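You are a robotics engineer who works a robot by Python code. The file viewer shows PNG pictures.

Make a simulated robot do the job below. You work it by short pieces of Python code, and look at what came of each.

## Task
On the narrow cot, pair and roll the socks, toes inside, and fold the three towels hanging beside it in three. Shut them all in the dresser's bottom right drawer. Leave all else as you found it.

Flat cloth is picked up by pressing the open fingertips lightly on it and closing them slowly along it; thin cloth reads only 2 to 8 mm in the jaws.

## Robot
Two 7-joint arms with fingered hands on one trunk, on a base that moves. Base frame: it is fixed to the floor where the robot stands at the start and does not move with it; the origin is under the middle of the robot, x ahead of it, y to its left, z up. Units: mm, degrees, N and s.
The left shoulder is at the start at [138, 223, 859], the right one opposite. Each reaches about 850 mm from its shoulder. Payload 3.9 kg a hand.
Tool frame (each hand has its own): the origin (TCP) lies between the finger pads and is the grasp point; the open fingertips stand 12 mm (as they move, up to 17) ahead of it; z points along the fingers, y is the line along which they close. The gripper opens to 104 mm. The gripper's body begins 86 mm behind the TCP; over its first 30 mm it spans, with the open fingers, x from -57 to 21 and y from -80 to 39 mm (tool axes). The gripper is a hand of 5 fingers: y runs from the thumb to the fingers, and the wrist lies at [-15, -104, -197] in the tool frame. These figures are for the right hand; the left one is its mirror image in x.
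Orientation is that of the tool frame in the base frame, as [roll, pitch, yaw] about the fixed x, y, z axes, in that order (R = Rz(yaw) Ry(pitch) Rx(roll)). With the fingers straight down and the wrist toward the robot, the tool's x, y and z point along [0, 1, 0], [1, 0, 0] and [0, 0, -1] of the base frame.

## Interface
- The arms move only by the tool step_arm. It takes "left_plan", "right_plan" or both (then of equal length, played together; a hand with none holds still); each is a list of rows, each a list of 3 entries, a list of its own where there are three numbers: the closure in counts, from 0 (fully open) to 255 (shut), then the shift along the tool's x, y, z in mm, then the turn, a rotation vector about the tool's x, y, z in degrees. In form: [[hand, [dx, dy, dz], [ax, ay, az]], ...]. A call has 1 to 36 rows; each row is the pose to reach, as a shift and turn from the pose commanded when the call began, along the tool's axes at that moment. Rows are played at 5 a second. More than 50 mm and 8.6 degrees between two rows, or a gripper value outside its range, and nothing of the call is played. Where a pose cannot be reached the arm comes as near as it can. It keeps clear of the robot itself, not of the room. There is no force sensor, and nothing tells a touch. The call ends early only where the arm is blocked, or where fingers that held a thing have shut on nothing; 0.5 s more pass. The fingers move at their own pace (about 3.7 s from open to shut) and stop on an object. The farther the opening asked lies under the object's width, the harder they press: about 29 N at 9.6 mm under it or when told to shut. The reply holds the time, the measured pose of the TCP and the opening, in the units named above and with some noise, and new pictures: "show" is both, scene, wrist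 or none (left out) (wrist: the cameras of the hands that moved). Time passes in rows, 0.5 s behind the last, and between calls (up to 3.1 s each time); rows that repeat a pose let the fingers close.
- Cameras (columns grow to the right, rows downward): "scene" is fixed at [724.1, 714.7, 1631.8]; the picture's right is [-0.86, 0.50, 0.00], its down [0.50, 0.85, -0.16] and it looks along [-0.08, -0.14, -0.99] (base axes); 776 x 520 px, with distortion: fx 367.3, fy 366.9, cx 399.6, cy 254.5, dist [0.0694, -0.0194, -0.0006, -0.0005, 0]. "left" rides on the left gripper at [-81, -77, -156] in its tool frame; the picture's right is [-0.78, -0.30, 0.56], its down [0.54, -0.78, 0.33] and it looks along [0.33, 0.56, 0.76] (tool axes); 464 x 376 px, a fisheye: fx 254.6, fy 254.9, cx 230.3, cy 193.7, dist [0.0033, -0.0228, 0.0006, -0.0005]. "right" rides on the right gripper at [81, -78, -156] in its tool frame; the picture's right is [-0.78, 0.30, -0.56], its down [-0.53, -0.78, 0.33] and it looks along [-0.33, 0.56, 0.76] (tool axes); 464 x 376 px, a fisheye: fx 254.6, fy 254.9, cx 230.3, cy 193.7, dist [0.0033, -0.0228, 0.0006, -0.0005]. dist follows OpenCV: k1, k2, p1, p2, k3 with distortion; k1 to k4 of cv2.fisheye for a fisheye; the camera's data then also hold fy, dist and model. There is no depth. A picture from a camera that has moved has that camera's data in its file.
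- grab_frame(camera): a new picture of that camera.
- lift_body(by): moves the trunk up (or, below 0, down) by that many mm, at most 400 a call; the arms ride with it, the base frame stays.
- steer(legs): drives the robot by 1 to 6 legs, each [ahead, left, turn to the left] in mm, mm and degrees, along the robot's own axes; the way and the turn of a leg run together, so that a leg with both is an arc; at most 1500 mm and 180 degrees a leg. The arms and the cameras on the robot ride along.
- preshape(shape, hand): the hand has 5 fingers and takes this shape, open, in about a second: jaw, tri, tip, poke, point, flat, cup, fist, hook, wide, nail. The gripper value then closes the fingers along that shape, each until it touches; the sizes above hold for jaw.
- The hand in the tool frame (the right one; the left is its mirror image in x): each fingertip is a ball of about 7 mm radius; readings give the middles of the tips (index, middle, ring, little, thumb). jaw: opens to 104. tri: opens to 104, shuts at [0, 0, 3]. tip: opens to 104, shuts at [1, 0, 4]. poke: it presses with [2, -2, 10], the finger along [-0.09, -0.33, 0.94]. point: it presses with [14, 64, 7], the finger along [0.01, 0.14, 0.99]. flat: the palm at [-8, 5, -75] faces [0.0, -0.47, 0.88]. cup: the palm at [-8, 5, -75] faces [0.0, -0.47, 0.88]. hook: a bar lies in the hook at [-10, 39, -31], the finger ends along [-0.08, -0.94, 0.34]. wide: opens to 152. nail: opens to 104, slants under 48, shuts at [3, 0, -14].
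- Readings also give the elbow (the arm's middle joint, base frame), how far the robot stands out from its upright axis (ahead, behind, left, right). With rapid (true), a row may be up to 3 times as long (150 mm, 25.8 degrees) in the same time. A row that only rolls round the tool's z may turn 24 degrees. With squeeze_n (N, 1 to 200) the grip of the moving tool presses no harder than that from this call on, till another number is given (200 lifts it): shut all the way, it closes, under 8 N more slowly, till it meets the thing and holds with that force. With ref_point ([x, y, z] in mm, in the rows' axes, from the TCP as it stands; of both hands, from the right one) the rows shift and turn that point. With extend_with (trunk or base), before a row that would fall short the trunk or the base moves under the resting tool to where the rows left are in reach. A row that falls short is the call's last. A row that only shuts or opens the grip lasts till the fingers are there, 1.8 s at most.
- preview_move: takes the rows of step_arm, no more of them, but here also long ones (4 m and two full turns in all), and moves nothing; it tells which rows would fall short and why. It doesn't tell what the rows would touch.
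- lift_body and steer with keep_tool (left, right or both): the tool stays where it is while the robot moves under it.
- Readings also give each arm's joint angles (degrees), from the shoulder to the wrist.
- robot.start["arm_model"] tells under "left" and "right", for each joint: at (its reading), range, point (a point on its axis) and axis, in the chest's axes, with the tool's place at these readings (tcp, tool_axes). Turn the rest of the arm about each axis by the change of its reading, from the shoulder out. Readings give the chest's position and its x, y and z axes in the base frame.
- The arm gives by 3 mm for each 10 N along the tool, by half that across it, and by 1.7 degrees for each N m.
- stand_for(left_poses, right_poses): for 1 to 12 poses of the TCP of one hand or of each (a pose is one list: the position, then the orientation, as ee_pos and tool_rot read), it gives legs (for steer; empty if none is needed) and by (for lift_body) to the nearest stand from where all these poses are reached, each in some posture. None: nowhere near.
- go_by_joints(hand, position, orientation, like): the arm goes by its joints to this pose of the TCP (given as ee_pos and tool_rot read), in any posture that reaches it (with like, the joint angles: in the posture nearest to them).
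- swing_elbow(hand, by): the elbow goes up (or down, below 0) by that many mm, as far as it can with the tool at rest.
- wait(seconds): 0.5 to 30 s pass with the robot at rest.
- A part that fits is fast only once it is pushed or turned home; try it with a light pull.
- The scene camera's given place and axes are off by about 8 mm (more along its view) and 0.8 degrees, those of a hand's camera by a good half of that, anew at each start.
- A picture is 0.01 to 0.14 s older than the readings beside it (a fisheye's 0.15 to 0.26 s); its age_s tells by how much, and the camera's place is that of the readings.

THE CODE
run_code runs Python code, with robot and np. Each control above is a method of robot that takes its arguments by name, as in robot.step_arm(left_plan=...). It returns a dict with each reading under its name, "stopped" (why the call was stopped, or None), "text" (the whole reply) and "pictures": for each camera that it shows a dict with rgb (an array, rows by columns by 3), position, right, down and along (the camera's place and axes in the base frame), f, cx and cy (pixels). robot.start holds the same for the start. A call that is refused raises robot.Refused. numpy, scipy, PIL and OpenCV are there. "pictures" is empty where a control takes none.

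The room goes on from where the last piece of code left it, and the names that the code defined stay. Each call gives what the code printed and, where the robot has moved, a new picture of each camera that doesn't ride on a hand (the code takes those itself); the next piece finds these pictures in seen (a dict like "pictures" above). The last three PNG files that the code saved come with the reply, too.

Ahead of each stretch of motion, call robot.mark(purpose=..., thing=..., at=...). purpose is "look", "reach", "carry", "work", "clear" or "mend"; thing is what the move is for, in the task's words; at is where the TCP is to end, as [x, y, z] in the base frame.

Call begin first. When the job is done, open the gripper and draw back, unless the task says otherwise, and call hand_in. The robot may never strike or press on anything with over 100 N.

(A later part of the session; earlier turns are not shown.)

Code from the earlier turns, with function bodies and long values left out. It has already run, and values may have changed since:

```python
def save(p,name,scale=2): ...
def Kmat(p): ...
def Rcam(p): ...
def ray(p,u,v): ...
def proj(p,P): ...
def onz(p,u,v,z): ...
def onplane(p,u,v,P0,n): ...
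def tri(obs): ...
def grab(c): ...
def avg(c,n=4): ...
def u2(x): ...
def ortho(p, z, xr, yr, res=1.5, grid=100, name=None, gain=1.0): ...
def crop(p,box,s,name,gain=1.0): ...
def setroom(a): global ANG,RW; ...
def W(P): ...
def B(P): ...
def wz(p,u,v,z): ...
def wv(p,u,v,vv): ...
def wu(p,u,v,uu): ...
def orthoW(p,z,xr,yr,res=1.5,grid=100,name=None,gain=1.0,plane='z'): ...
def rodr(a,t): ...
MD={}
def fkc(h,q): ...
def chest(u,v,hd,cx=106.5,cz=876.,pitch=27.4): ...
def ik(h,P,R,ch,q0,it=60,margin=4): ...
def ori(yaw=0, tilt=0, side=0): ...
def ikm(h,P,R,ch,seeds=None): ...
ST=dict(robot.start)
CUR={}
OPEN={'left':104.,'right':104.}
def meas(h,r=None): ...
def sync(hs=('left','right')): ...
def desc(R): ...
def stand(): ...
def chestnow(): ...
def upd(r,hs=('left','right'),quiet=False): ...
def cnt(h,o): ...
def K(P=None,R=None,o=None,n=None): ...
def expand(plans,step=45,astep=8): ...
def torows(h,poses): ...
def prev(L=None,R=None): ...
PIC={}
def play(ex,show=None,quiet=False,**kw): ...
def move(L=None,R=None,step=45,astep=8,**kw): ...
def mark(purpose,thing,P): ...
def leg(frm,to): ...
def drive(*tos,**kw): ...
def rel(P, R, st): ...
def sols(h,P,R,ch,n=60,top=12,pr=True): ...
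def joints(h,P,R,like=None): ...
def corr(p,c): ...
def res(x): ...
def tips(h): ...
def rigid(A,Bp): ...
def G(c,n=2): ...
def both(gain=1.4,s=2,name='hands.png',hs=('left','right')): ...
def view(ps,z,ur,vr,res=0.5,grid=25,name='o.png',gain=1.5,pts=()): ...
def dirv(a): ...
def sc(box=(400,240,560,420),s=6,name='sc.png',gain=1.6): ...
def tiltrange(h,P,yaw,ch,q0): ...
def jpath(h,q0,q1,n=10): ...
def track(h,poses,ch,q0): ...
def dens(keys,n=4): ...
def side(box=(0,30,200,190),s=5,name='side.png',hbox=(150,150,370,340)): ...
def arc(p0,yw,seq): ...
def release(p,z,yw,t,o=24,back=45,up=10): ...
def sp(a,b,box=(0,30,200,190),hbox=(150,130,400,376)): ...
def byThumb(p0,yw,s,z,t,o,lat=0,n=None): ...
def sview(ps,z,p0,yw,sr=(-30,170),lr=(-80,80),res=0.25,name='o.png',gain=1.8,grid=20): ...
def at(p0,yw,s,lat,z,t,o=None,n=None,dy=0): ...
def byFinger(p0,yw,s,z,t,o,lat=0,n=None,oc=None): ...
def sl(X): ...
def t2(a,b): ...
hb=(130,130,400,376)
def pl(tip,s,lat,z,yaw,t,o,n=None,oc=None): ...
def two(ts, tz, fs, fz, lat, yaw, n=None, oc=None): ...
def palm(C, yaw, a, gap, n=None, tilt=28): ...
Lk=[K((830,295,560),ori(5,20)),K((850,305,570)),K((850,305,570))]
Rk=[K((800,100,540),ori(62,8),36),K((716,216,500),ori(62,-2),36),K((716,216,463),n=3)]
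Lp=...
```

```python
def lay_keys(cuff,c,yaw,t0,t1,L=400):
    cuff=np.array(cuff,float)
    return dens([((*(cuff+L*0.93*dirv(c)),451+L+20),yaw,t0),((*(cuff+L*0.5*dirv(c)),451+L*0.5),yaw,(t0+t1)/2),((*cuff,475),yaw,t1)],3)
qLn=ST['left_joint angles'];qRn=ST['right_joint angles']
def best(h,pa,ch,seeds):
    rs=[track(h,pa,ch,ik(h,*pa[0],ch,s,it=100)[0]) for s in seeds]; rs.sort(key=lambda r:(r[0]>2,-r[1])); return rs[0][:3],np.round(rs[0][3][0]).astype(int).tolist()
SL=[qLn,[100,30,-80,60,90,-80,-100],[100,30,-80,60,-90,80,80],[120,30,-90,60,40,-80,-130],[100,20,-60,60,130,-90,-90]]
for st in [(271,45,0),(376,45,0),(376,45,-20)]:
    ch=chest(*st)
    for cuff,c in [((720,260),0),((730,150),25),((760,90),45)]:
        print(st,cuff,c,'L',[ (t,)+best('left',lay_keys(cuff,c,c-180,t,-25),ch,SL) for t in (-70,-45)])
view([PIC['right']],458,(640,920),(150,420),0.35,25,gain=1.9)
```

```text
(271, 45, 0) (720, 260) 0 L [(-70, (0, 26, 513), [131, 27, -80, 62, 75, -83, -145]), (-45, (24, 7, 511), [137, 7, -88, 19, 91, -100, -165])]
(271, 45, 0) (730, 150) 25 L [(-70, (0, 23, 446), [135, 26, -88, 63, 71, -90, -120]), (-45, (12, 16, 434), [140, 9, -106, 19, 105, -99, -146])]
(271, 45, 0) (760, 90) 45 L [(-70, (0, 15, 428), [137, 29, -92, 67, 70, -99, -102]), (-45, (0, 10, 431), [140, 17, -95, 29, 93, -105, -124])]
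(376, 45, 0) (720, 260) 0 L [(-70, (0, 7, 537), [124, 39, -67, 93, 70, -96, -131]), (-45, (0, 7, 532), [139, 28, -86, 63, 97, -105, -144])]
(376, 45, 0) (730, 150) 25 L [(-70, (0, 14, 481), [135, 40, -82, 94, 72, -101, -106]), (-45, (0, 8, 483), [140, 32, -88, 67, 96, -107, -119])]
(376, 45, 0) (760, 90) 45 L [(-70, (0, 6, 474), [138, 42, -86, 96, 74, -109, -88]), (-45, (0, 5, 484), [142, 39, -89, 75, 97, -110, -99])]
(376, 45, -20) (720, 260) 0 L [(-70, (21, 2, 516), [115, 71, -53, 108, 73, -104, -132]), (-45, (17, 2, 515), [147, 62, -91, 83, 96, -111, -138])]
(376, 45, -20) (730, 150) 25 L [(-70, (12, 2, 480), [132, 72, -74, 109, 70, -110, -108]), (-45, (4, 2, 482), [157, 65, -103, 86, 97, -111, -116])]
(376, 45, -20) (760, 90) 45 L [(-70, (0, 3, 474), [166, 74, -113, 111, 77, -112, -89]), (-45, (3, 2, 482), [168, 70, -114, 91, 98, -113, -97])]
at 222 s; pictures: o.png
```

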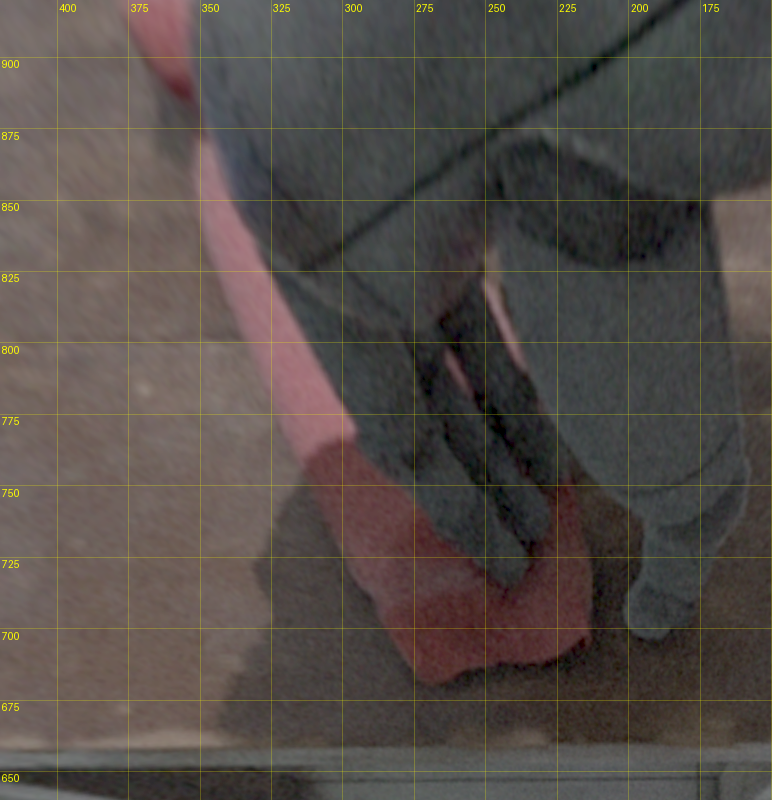

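```python
import inspect
print(stand(), meas('left'), meas('right'))
both()
```

```text
(np.float64(271.15289493743126), np.float64(45.40647054165668), np.float64(0.12072201419534778)) (array([1109.2,  244.6,  930.4]), array([[ 0.3,  0.6,  0.7],
       [ 1. , -0.2, -0.2],
       [-0. ,  0.8, -0.6]])) (array([715.5, 217.8, 464.3]), array([[-0.9,  0.5, -0. ],
       [ 0.5,  0.9, -0. ],
       [-0. , -0. , -1. ]]))
at 222 s; pictures: hands.png
```

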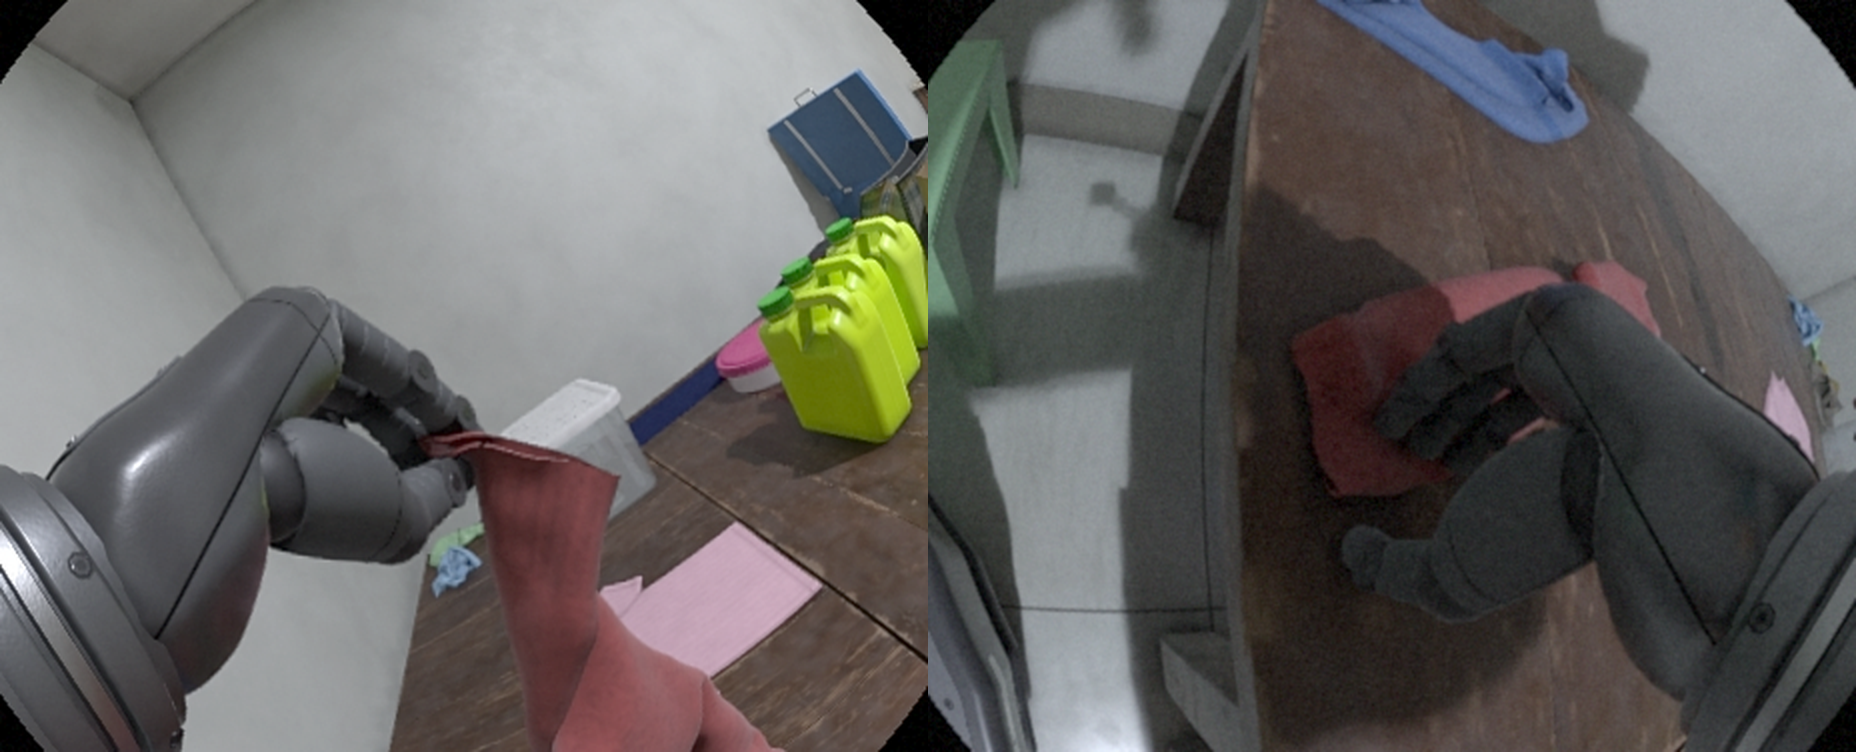

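```python
p=G('scene',4)
from PIL import Image
Image.fromarray(np.clip(p['rgb']*1.3,0,255).astype(np.uint8)).resize((1552,1040),Image.BICUBIC).save('scene.png')
view([p],451,(600,1400),(-100,800),res=1.0,grid=100,name='o.png')
```

```text
at 222 s; pictures: scene.png, o.png
```

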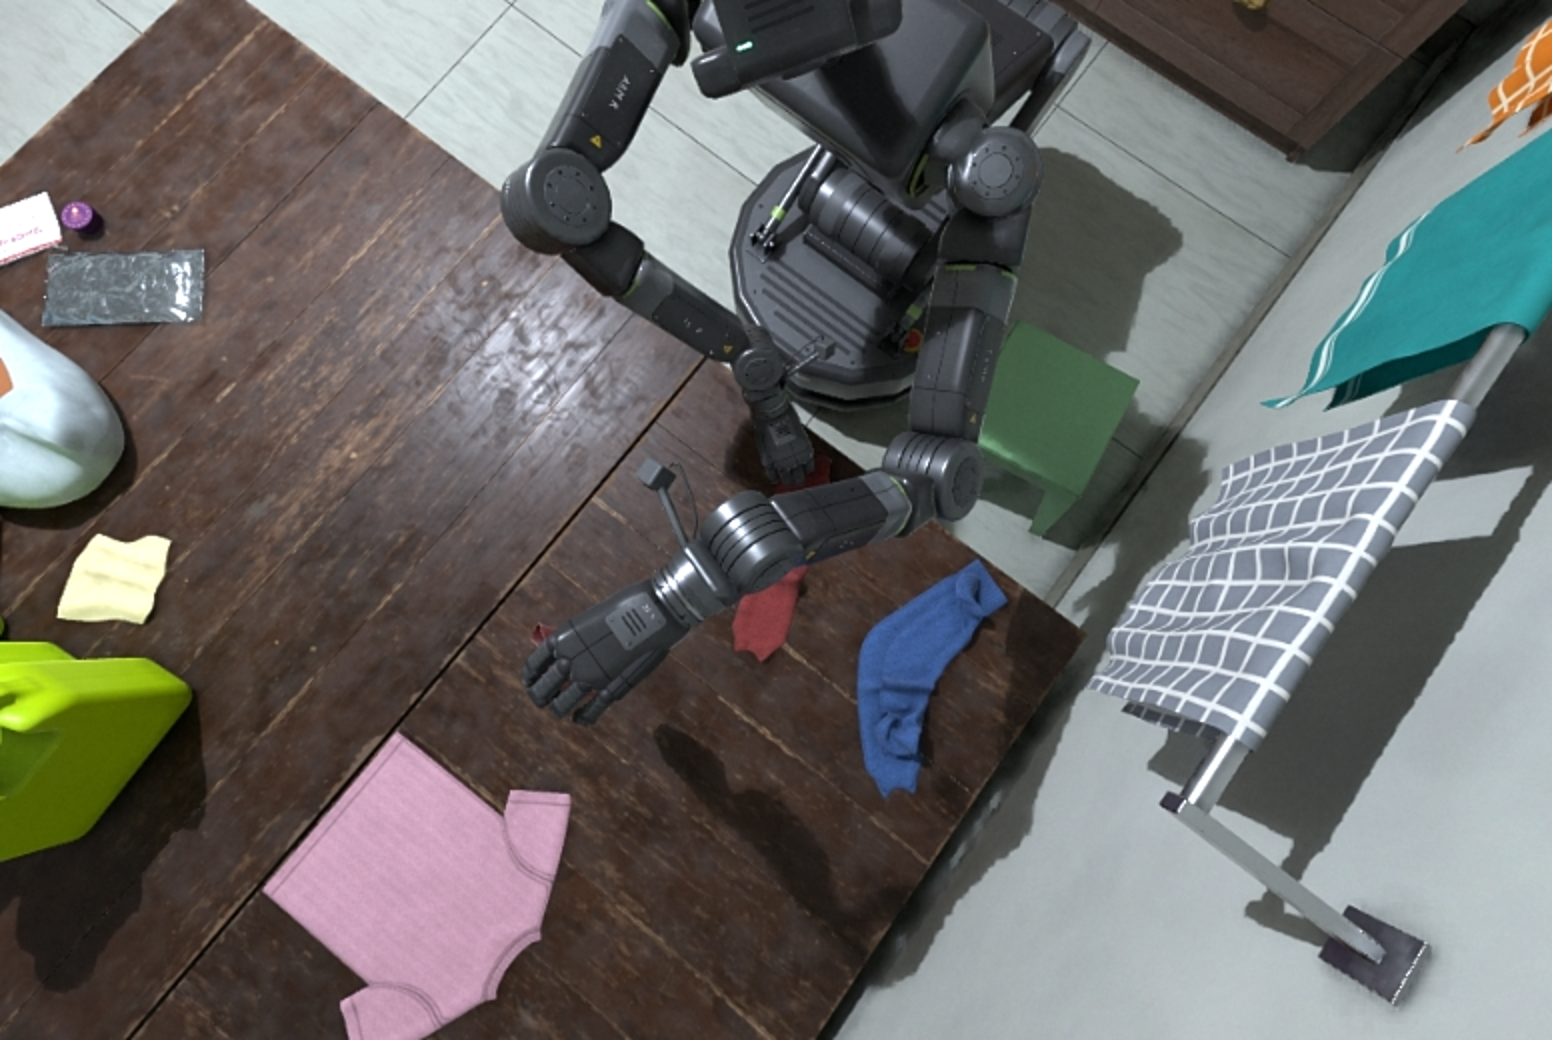

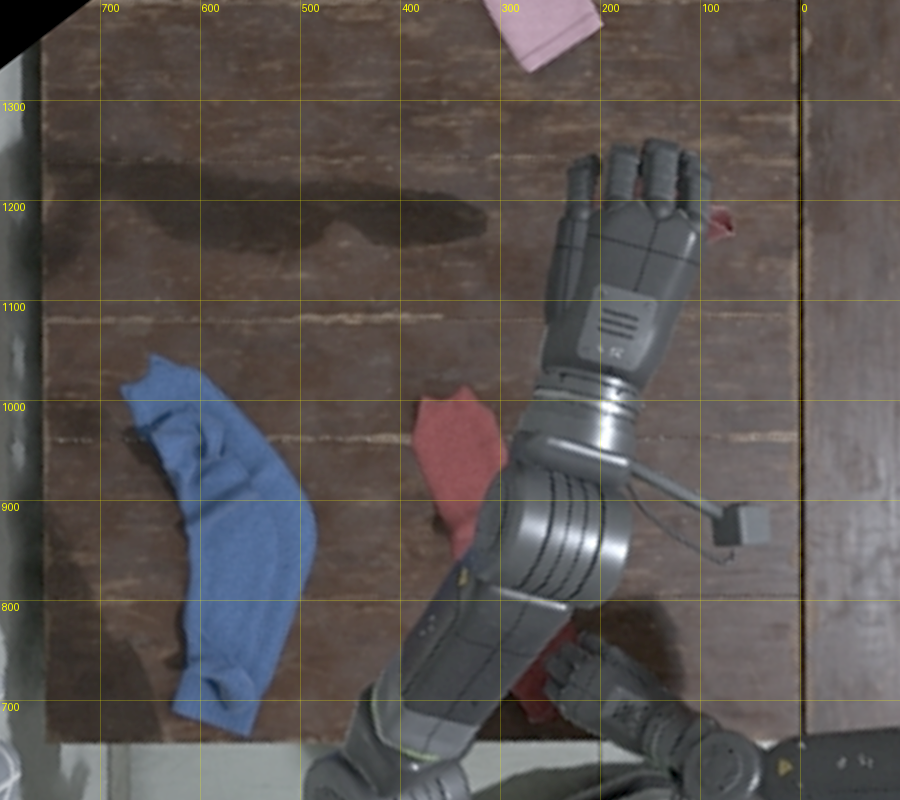

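```python
print(MD['left']['rng'].round().tolist()); print(MD['right']['rng'].round().tolist())
ch=chestnow()
qR=ST['right_joint angles']; qL=ST['left_joint angles']
keys=[((716,216,463),62,-2),((720,240,485),45,0),((723,262,461),27,2.5),((760,268,560),27,15),((850,265,700),27,32),((950,245,850),27,48),((1000,225,890),27,50),((990,220,830),27,50),((860,155,640),27,35),((735,92,472),27,20)]
e,m,ev,qs=track('right',dens(keys,3),ch,qR); print(e,m,ev); print(np.round(qs[::3]).astype(int))
for P in [(1000,480,930),(950,480,930),(900,470,930)]:
  for yaw,t in [(-150,-70),(-150,-55),(-130,-70)]:
    print(P,yaw,t)
    q,e_,pts=ik('left',P,ori(yaw,t),ch,[135,26,-88,63,71,-90,-120],it=150); print('  ',np.round(q).astype(int),round(e_),pts[3].round(),pts[5].round())
```

```text
[[-66.0, 170.0], [-23.0, 147.0], [-147.0, 147.0], [2.0, 144.0], [-164.0, 164.0], [-115.0, 115.0], [-172.0, 172.0]]
[[-66.0, 170.0], [-23.0, 147.0], [-147.0, 147.0], [2.0, 144.0], [-164.0, 164.0], [-115.0, 115.0], [-172.0, 172.0]]
0 2 -47
[[ 121  -12 -131   96   39  -32   85]
 [ 119  -15 -125   96   41  -49   96]
 [ 111  -21 -124   88   39  -63  108]
 [ 122  -18 -118   97   34  -70  112]
 [ 134  -10 -112   99   27  -68  111]
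 [ 142   -1 -109   90   20  -57  108]
 [ 143    1 -109   82   21  -47  105]
 [ 137    2 -111   87   11  -52  110]
 [ 125    8 -120  113    6  -71  116]
 [ 108    7 -134  120   -2  -81  122]]
(1000, 480, 930) -150 -70
   [ 142   47  -87   70   73  -95 -132] 0 [626. 493. 960.] [ 878.  392. 1096.]
(1000, 480, 930) -150 -55
   [ 144   37  -86   47   80 -105 -144] 0 [656. 447. 982.] [ 919.  416. 1129.]
(1000, 480, 930) -130 -70
   [ 143   38  -90   61   68 -101 -115] 0 [655. 453. 974.] [ 915.  356. 1096.]
(950, 480, 930) -150 -70
   [ 144   55  -85   84   74 -100 -127] 0 [594. 522. 952.] [ 828.  392. 1096.]
(950, 480, 930) -150 -55
   [ 145   47  -84   65   83 -109 -135] 0 [622. 491. 971.] [ 869.  416. 1129.]
(950, 480, 930) -130 -70
   [ 144   46  -89   77   70 -106 -109] 0 [625. 490. 968.] [ 865.  356. 1096.]
(900, 470, 930) -150 -70
   [ 146   60  -84   96   77 -104 -121] 0 [568. 541. 946.] [ 778.  382. 1096.]
(900, 470, 930) -150 -55
   [ 149   54  -87   80   88 -111 -127] 0 [588. 519. 969.] [ 819.  406. 1129.]
(900, 470, 930) -130 -70
   [ 147   52  -89   90   73 -111 -102] 0 [599. 513. 966.] [ 815.  346. 1096.]
at 222 s; pictures: none, as the robot has not moved
```

```python
qt,e_,pts=ik('left',(1020,460,940),ori(-150,-70),ch,[138,35,-88,63,71,-90,-125],it=150); print(np.round(qt),e_)
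jpath('left',qL,qt)
r=prev(R=[K((718,232,482),ori(48,1),48),K((724,260,478),ori(32,2.5),48),K((724,260,461),ori(32,2.5),48),K((760,268,560),ori(30,15)),K((850,250,700),ori(27,32)),K((980,200,890),ori(27,50))])
PIC['right']=G('right',6)
view([PIC['right']],452,(650,1050),(150,420),res=0.5,grid=25,name='o.png',gain=2.0,pts=[(724,260),(724-31*np.cos(.56),260-31*np.sin(.56)),(724+31*np.cos(.56),260+31*np.sin(.56))])
```

```text
[ 143.   42.  -87.   64.   73.  -95. -132.] 0.14407849880088786
0.0 tcp [1106.  243.  934.] elbow [695. 409. 778.] wrist [900. 315. 981.]
0.1 tcp [1105.  246.  924.] elbow [698. 415. 800.] wrist [902. 306. 996.]
0.2 tcp [1103.  257.  916.] elbow [699. 421. 822.] wrist [ 904.  301. 1009.]
0.3 tcp [1099.  274.  911.] elbow [697. 426. 844.] wrist [ 906.  298. 1022.]
0.4 tcp [1093.  296.  910.] elbow [694. 432. 864.] wrist [ 907.  299. 1034.]
0.5 tcp [1086.  321.  912.] elbow [690. 438. 885.] wrist [ 908.  304. 1046.]
0.6 tcp [1078.  348.  916.] elbow [683. 444. 904.] wrist [ 908.  311. 1058.]
0.7 tcp [1067.  376.  922.] elbow [675. 450. 923.] wrist [ 908.  322. 1069.]
0.8 tcp [1054.  405.  929.] elbow [666. 456. 940.] wrist [ 906.  336. 1081.]
0.9 tcp [1039.  433.  935.] elbow [656. 462. 956.] wrist [ 903.  353. 1093.]
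1.0 tcp [1020.  460.  940.] elbow [644. 469. 971.] wrist [ 898.  372. 1106.]
every row is in reach
right fingertips at the last pose, as now bent (base frame): [[840.0, 572.0, 907.0], [854.0, 560.0, 907.0], [864.0, 548.0, 910.0], [870.0, 531.0, 919.0], [823.0, 543.0, 869.0]]
at 222 s; pictures: scene, o.png
```

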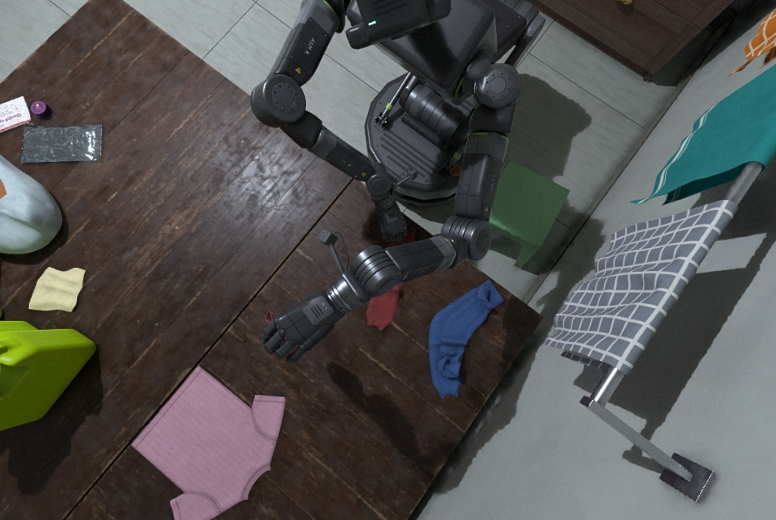

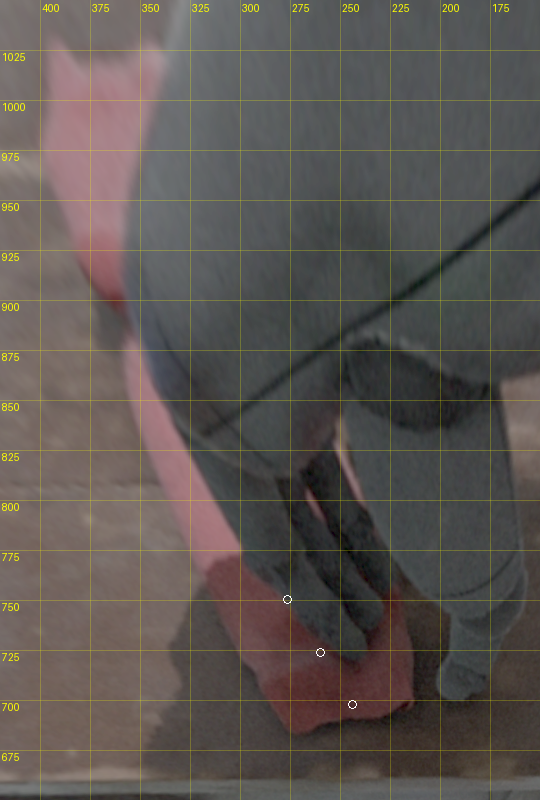

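```python
mark('carry','upper red sock',(1020,460,950))
r=joints('left',(1020,460,950),ori(-150,-70),like=qt)
mark('mend','lower red sock',(727,260,461))
Rp=ori(30,2.5)
r=move(R=[K((718,226,480),ori(52,1),44),K((727,259,478),Rp,46),K((727,260,461),Rp,46,n=3),K(n=1),K(o=0,n=10),K(n=2)],squeeze_n=25)
both()
```

```text
Traceback (most recent call last):
  File "code82", line 2, in <module>
    r=joints('left',(1020,460,950),ori(-150,-70),like=qt)
  File "code13", line 5, in joints
    r=robot.go_by_joints(**kw); CUR[h]=(np.array(P,float),R); upd(r,[h]); return r
Refused: it found no way there; nothing moved
at 222 s; pictures: scene
```

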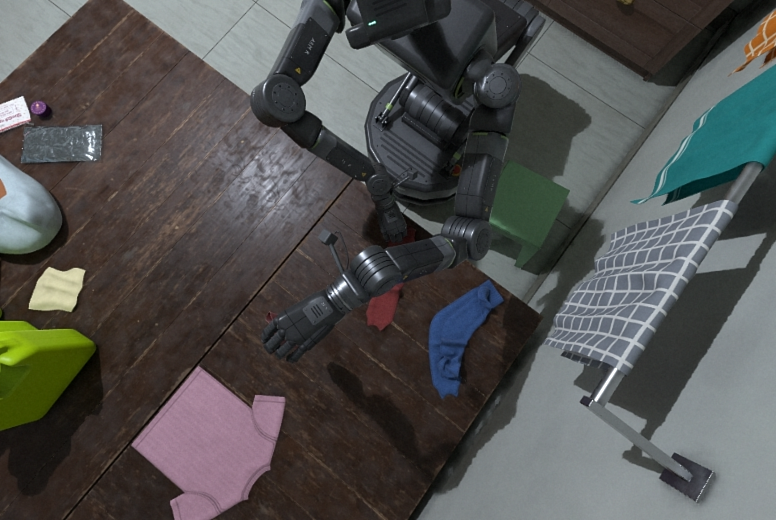

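```python
def jkeys(h,q0,q1,n=8,dz=0):
    c,Rc=chestnow(); out=[]
    for s in np.linspace(0,1,n+1)[1:]:
        p,R,pts,_=fkc(h,np.array(q0)*(1-s)+np.array(q1)*s); out.append(K(Rc@p+c+[0,0,dz*np.sin(np.pi*s)],Rc@R))
    return out
ks=jkeys('left',qL,qt,10,25)
r=prev(L=ks)
for k in ks: print(k['P'].round(),desc(k['R']))
```

```text
every row is in reach
left fingertips at the last pose, as now bent (base frame): [[765.0, 816.0, 929.0], [781.0, 803.0, 937.0], [792.0, 792.0, 938.0], [798.0, 773.0, 941.0], [770.0, 807.0, 938.0]]
[1105.  246.  931.] yaw-18 z[0.72, -0.01, -0.69]
[1103.  257.  930.] yaw-24 z[0.71, 0.17, -0.69]
[1099.  274.  931.] yaw-37 z[0.7, 0.33, -0.64]
[1093.  296.  934.] yaw-59 z[0.69, 0.45, -0.56]
[1086.  321.  937.] yaw-89 z[0.7, 0.54, -0.47]
[1078.  348.  940.] yaw-113 z[0.72, 0.58, -0.38]
[1067.  376.  942.] yaw-127 z[0.75, 0.59, -0.32]
[1054.  405.  943.] yaw-136 z[0.77, 0.56, -0.29]
[1039.  433.  942.] yaw-143 z[0.8, 0.52, -0.29]
[1020.  460.  940.] yaw-150 z[0.81, 0.47, -0.34]
at 222 s; pictures: scene
```

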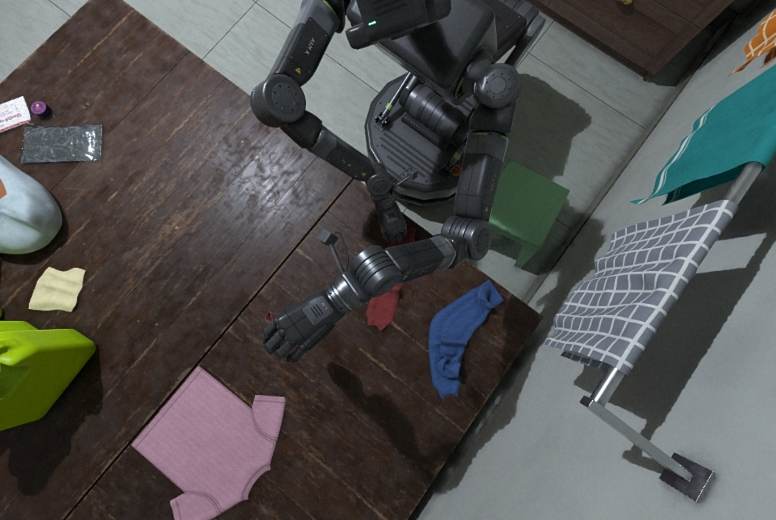

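```python
def move2(L=None,R=None,step=45,astep=8,delay={},**kw):
    ex={}
    for h,p in (('left',L),('right',R)):
        if p: ex[h]=[(CUR[h][0].copy(),CUR[h][1].copy(),OPEN[h])]*delay.get(h,0)+expand({h:p},step,astep)[h]
    N=max(len(e) for e in ex.values())
    for h in ex: ex[h]=ex[h]+[ex[h][-1]]*(N-len(ex[h]))
    return play(ex,**kw)
mark('mend','red socks',(727,260,461))
Rp=ori(30,2.5)
r=move2(L=ks,R=[K((718,226,480),ori(52,1),44),K((727,259,478),Rp,46),K((727,260,461),Rp,46,n=3),K(n=1),K(o=0,n=10),K(n=2)],squeeze_n=25)
both()
```

```text
t=227.7 stand=[271.2  45.4   0.1] chestz=877.4
 left: P=[1019.   459.6  940.3] err=[-0.9 -0.4  0.3] yaw-150 z[0.81, 0.47, -0.34] open=0.0 elbow=[657. 464. 944.] q=[134, 40, -70, 65, 62, -102, -135]
 right: P=[726.5 261.6 462.5] err=[-0.5  1.6  1.5] yaw30 z[0.04, 0.02, -1.0] open=7.7 elbow=[700. -97. 729.] q=[94, -11, -108, 89, 26, -72, 88]
at 230 s; pictures: scene, hands.png
```

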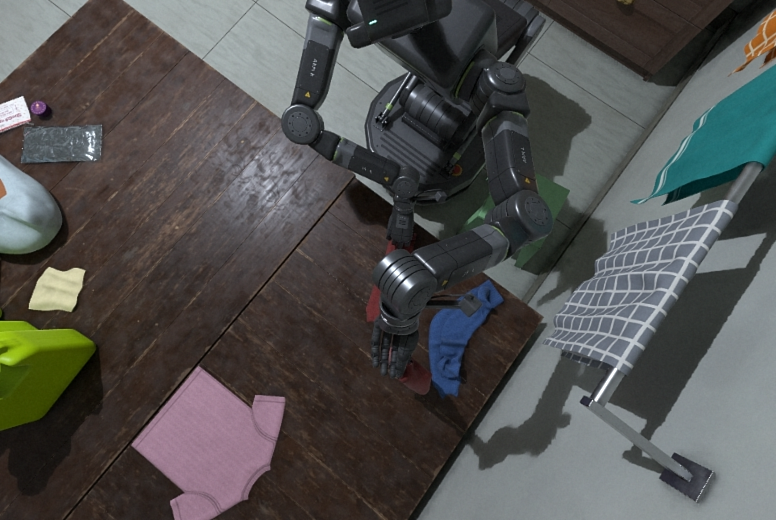

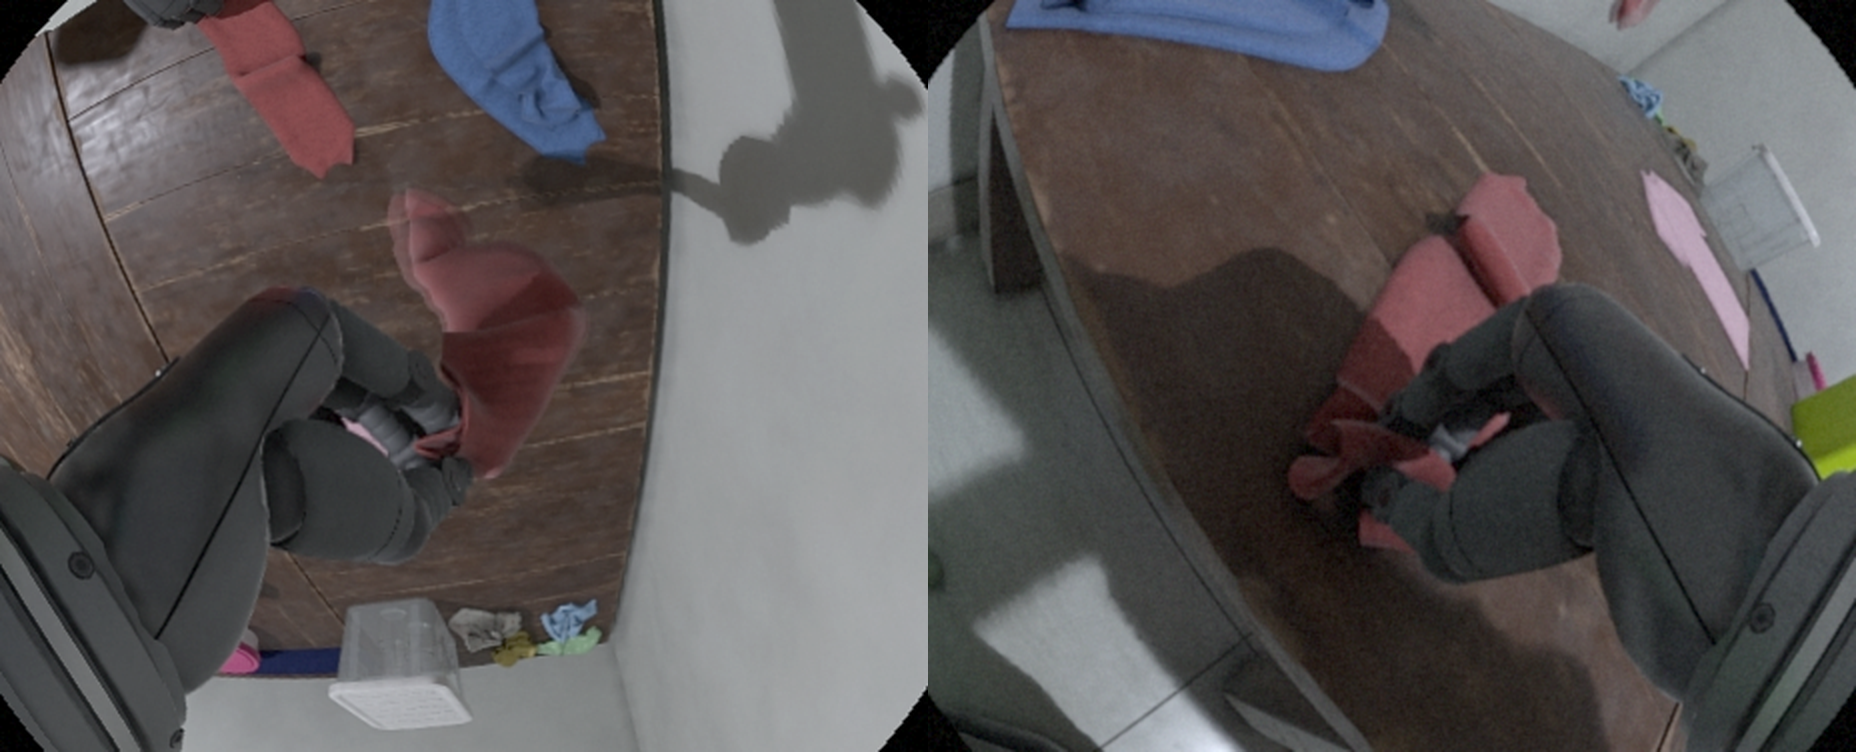

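```python
mark('mend','lower red sock',(985,200,900))
r=move(R=[K((740,264,510),ori(30,8)),K((790,265,620),ori(30,22)),K((880,245,770),ori(29,38)),K((985,200,900),ori(27,50))],step=40)
both()
sc((330,230,480,400),6)
```

```text
t=234.7 stand=[271.2  45.4   0.1] chestz=875.9
 right: P=[983.4 200.2 900.8] err=[-1.6  0.2  0.8] yaw27 z[0.68, 0.35, -0.64] open=5.7 elbow=[ 738. -202.  873.] q=[119, 7, -75, 90, 14, -59, 71]
at 236 s; pictures: scene, hands.png, sc.png
```

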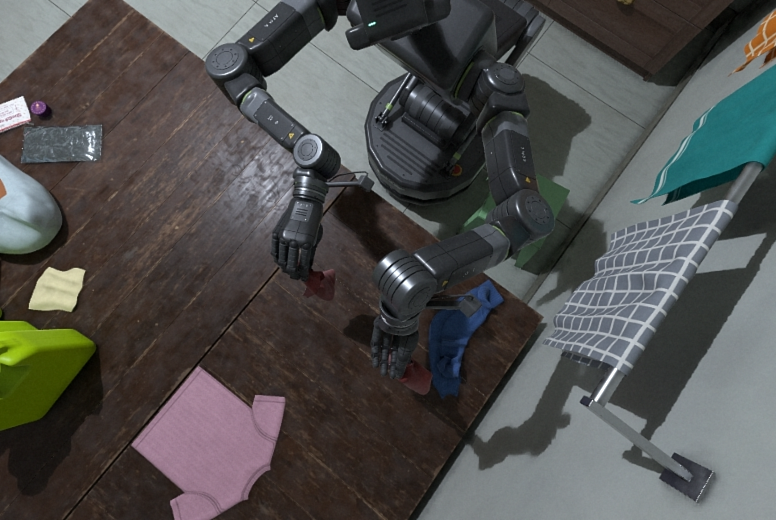

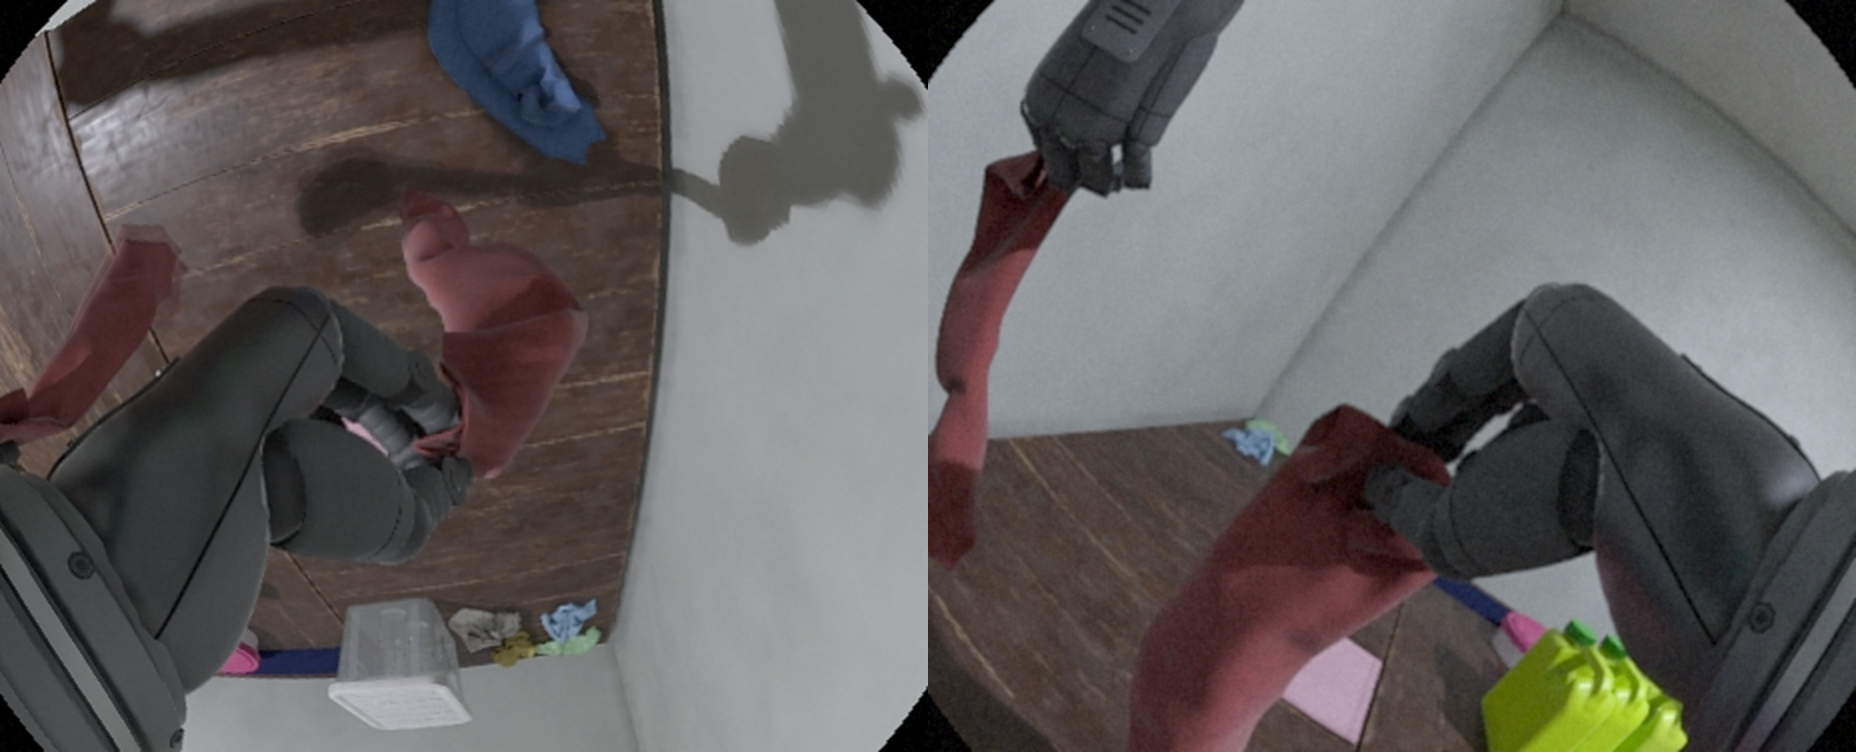

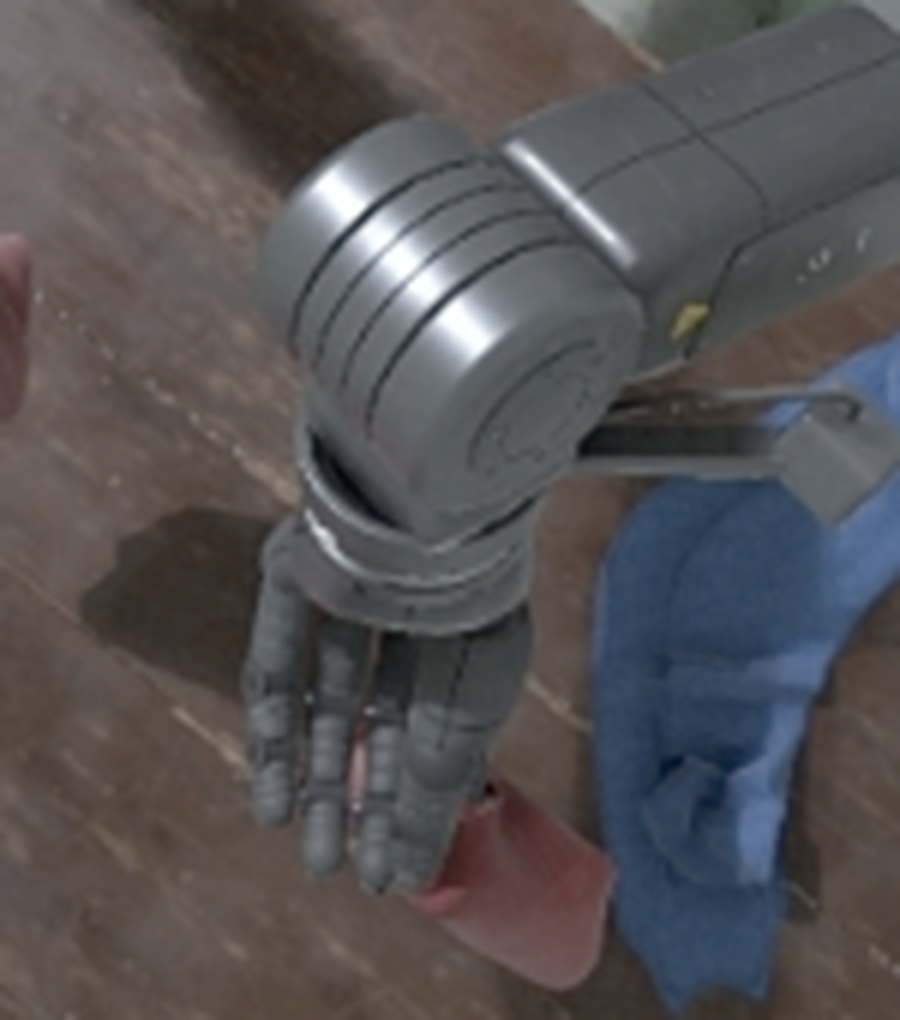

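```python
for c in ('left','right','scene'): PIC[c]=G(c,3)
crop(PIC['left'],(0,70,310,260),5,'a.png',1.6)
crop(PIC['right'],(0,50,160,300),5,'b.png',1.8)
crop(PIC['scene'],(260,230,450,420),6,'c.png',1.8)
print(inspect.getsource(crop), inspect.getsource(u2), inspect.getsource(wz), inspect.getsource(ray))
```

```text
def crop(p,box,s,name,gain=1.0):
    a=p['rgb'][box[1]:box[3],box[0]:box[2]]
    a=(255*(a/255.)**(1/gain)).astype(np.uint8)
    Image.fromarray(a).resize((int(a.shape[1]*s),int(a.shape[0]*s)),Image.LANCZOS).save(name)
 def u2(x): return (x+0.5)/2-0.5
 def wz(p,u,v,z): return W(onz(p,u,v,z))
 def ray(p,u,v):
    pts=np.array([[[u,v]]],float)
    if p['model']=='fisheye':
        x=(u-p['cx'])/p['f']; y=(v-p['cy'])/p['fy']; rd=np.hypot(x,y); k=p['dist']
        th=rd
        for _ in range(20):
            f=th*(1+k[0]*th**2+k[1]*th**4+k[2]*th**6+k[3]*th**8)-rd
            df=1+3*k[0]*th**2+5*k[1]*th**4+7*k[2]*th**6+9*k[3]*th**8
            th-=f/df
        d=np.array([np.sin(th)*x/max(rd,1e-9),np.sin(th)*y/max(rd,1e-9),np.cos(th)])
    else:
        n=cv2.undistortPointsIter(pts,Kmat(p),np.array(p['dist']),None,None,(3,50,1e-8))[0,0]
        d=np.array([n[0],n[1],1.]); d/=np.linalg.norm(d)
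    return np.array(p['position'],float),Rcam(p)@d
at 236 s; pictures: a.png, b.png, c.png
```

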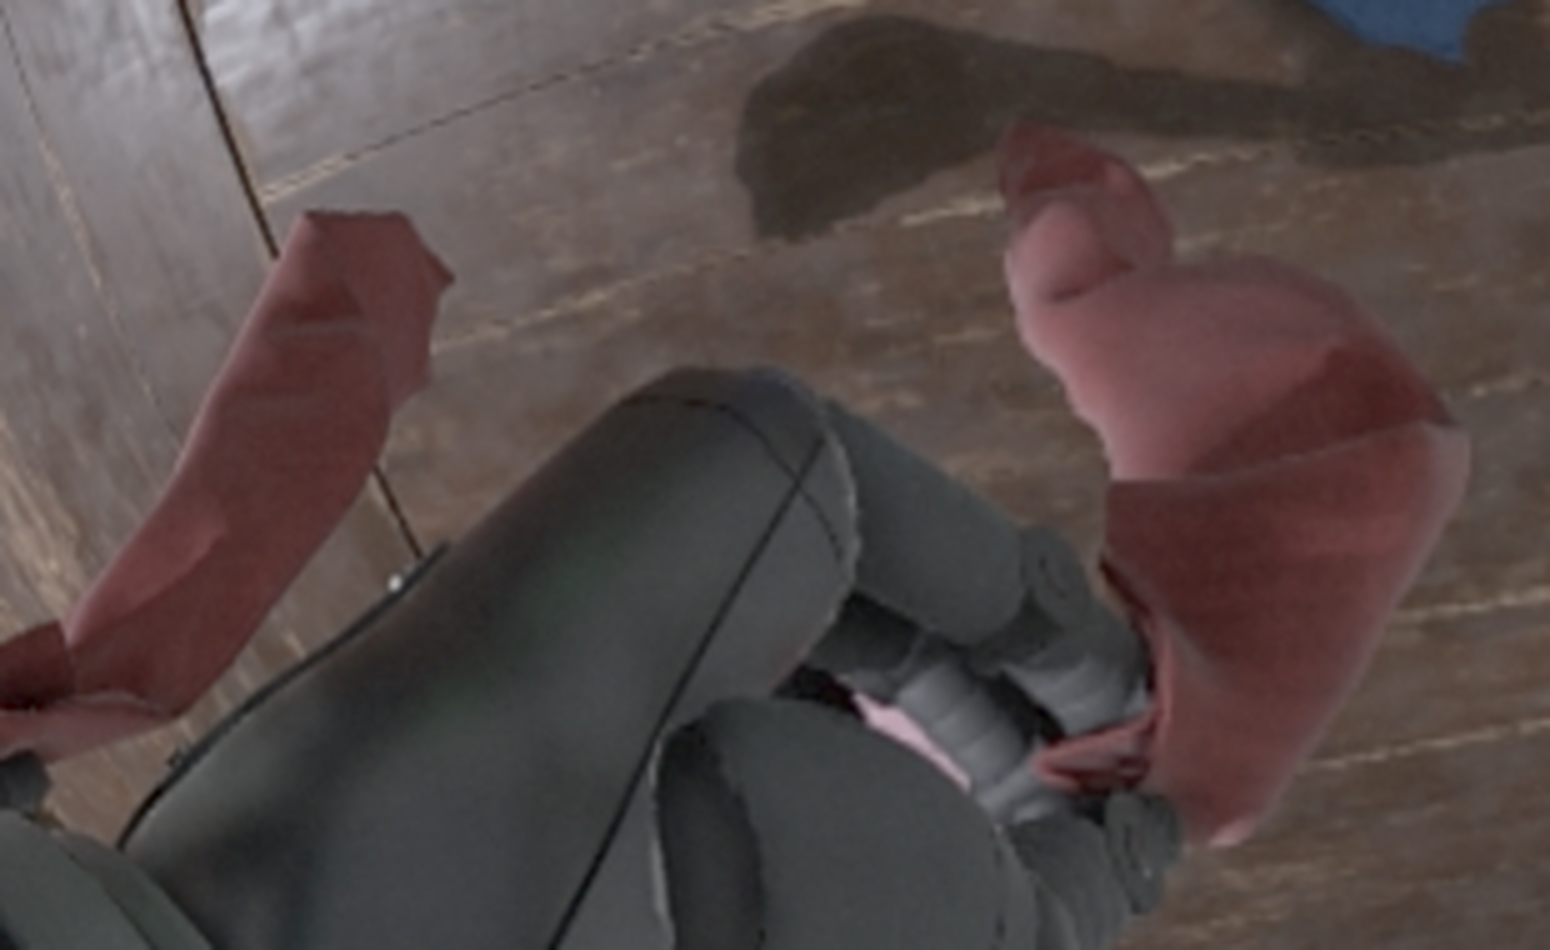

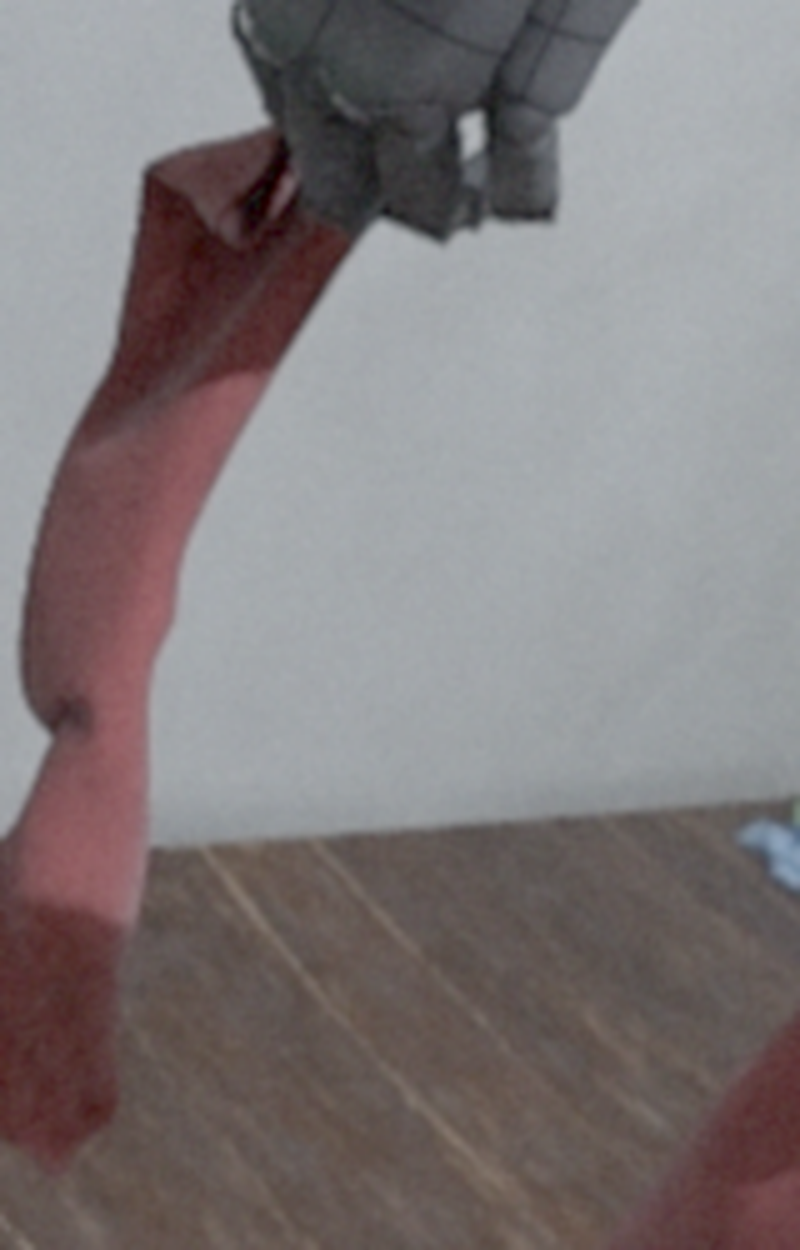

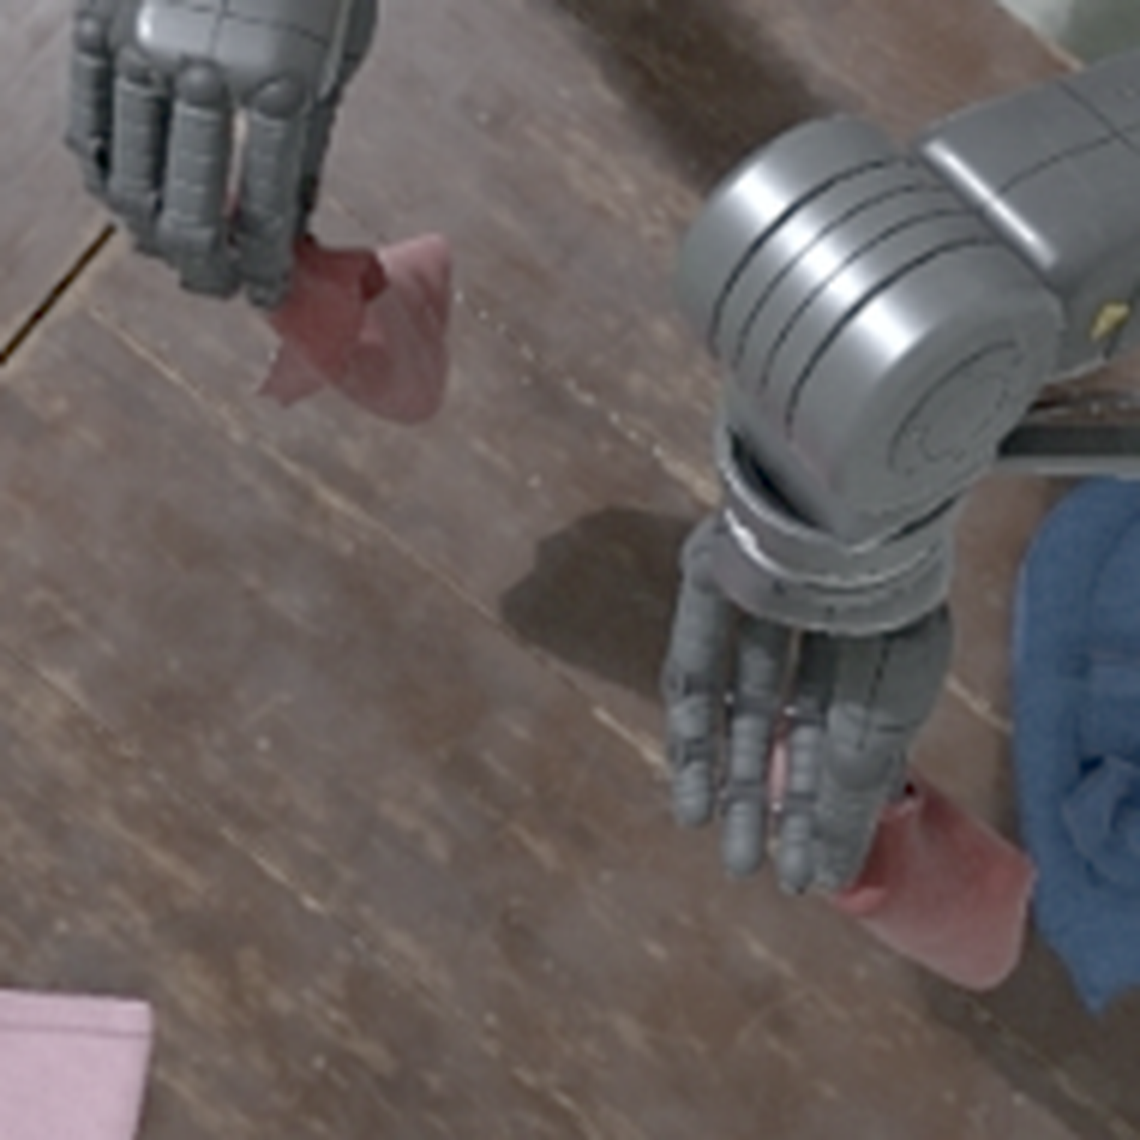

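```python
def cp(c,box,s,x,y): return (PIC[c],box[0]+(x+.5)/s-.5,box[1]+(y+.5)/s-.5)
for lp in [(453,278),(430,380),(305,213),(405,213)]:
    for sp_ in [(260,393),(287,405),(440,240),(430,420)]:
        X,e=tri([cp('left',(0,70),5,*lp),cp('scene',(260,230),6,*sp_)]); print(lp,sp_,W(X).round(),e)
print('upper')
for lp in [(1020,125),(1170,230),(1050,300),(1460,430)]:
    for rp in [(55,1170),(115,1110),(70,720),(150,170),(85,445)]:
        X,e=tri([cp('left',(0,70),5,*lp),cp('right',(0,50),5,*rp)])
        if e[0]<10: print(lp,rp,W(X).round(),e)
```

```text
(453, 278) (260, 393) [1058.  111.  443.] [9.6, 9.6]
(453, 278) (287, 405) [1048.  135.  482.] [11.2, 11.2]
(453, 278) (440, 240) [969. 201. 641.] [31.9, 31.9]
(453, 278) (430, 420) [1001.  225.  639.] [8.1, 8.1]
(430, 380) (260, 393) [1054.  147.  571.] [2.7, 2.7]
(430, 380) (287, 405) [1046.  166.  598.] [0.5, 0.5]
(430, 380) (440, 240) [972. 225. 731.] [37.1, 37.1]
(430, 380) (430, 420) [1004.  241.  714.] [0.5, 0.5]
(305, 213) (260, 393) [1001.  148.  606.] [47.2, 47.2]
(305, 213) (287, 405) [996. 167. 633.] [46.5, 46.5]
(305, 213) (440, 240) [944. 186. 665.] [0.0, 0.0]
(305, 213) (430, 420) [967. 237. 729.] [35.1, 35.1]
(405, 213) (260, 393) [1032.  112.  461.] [32.9, 32.9]
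(405, 213) (287, 405) [1024.  135.  500.] [33.1, 33.1]
(405, 213) (440, 240) [958. 180. 599.] [15.5, 15.5]
(405, 213) (430, 420) [985. 222. 645.] [24.2, 24.2]
upper
(1170, 230) (55, 1170) [1088.  495.  508.] [3.0, 3.0]
(1170, 230) (70, 720) [1008.  480.  744.] [8.6, 8.6]
(1170, 230) (150, 170) [949. 474. 896.] [8.8, 8.8]
(1170, 230) (85, 445) [974. 477. 827.] [7.4, 7.4]
(1050, 300) (115, 1110) [1066.  442.  609.] [6.4, 6.4]
(1050, 300) (70, 720) [1001.  451.  764.] [4.4, 4.4]
(1050, 300) (150, 170) [948. 458. 900.] [1.5, 1.5]
(1050, 300) (85, 445) [971. 456. 838.] [2.3, 2.3]
(1460, 430) (150, 170) [986. 520. 891.] [0.3, 0.3]
(1460, 430) (85, 445) [1035.  547.  802.] [5.5, 5.5]
at 236 s; pictures: none, as the robot has not moved
```

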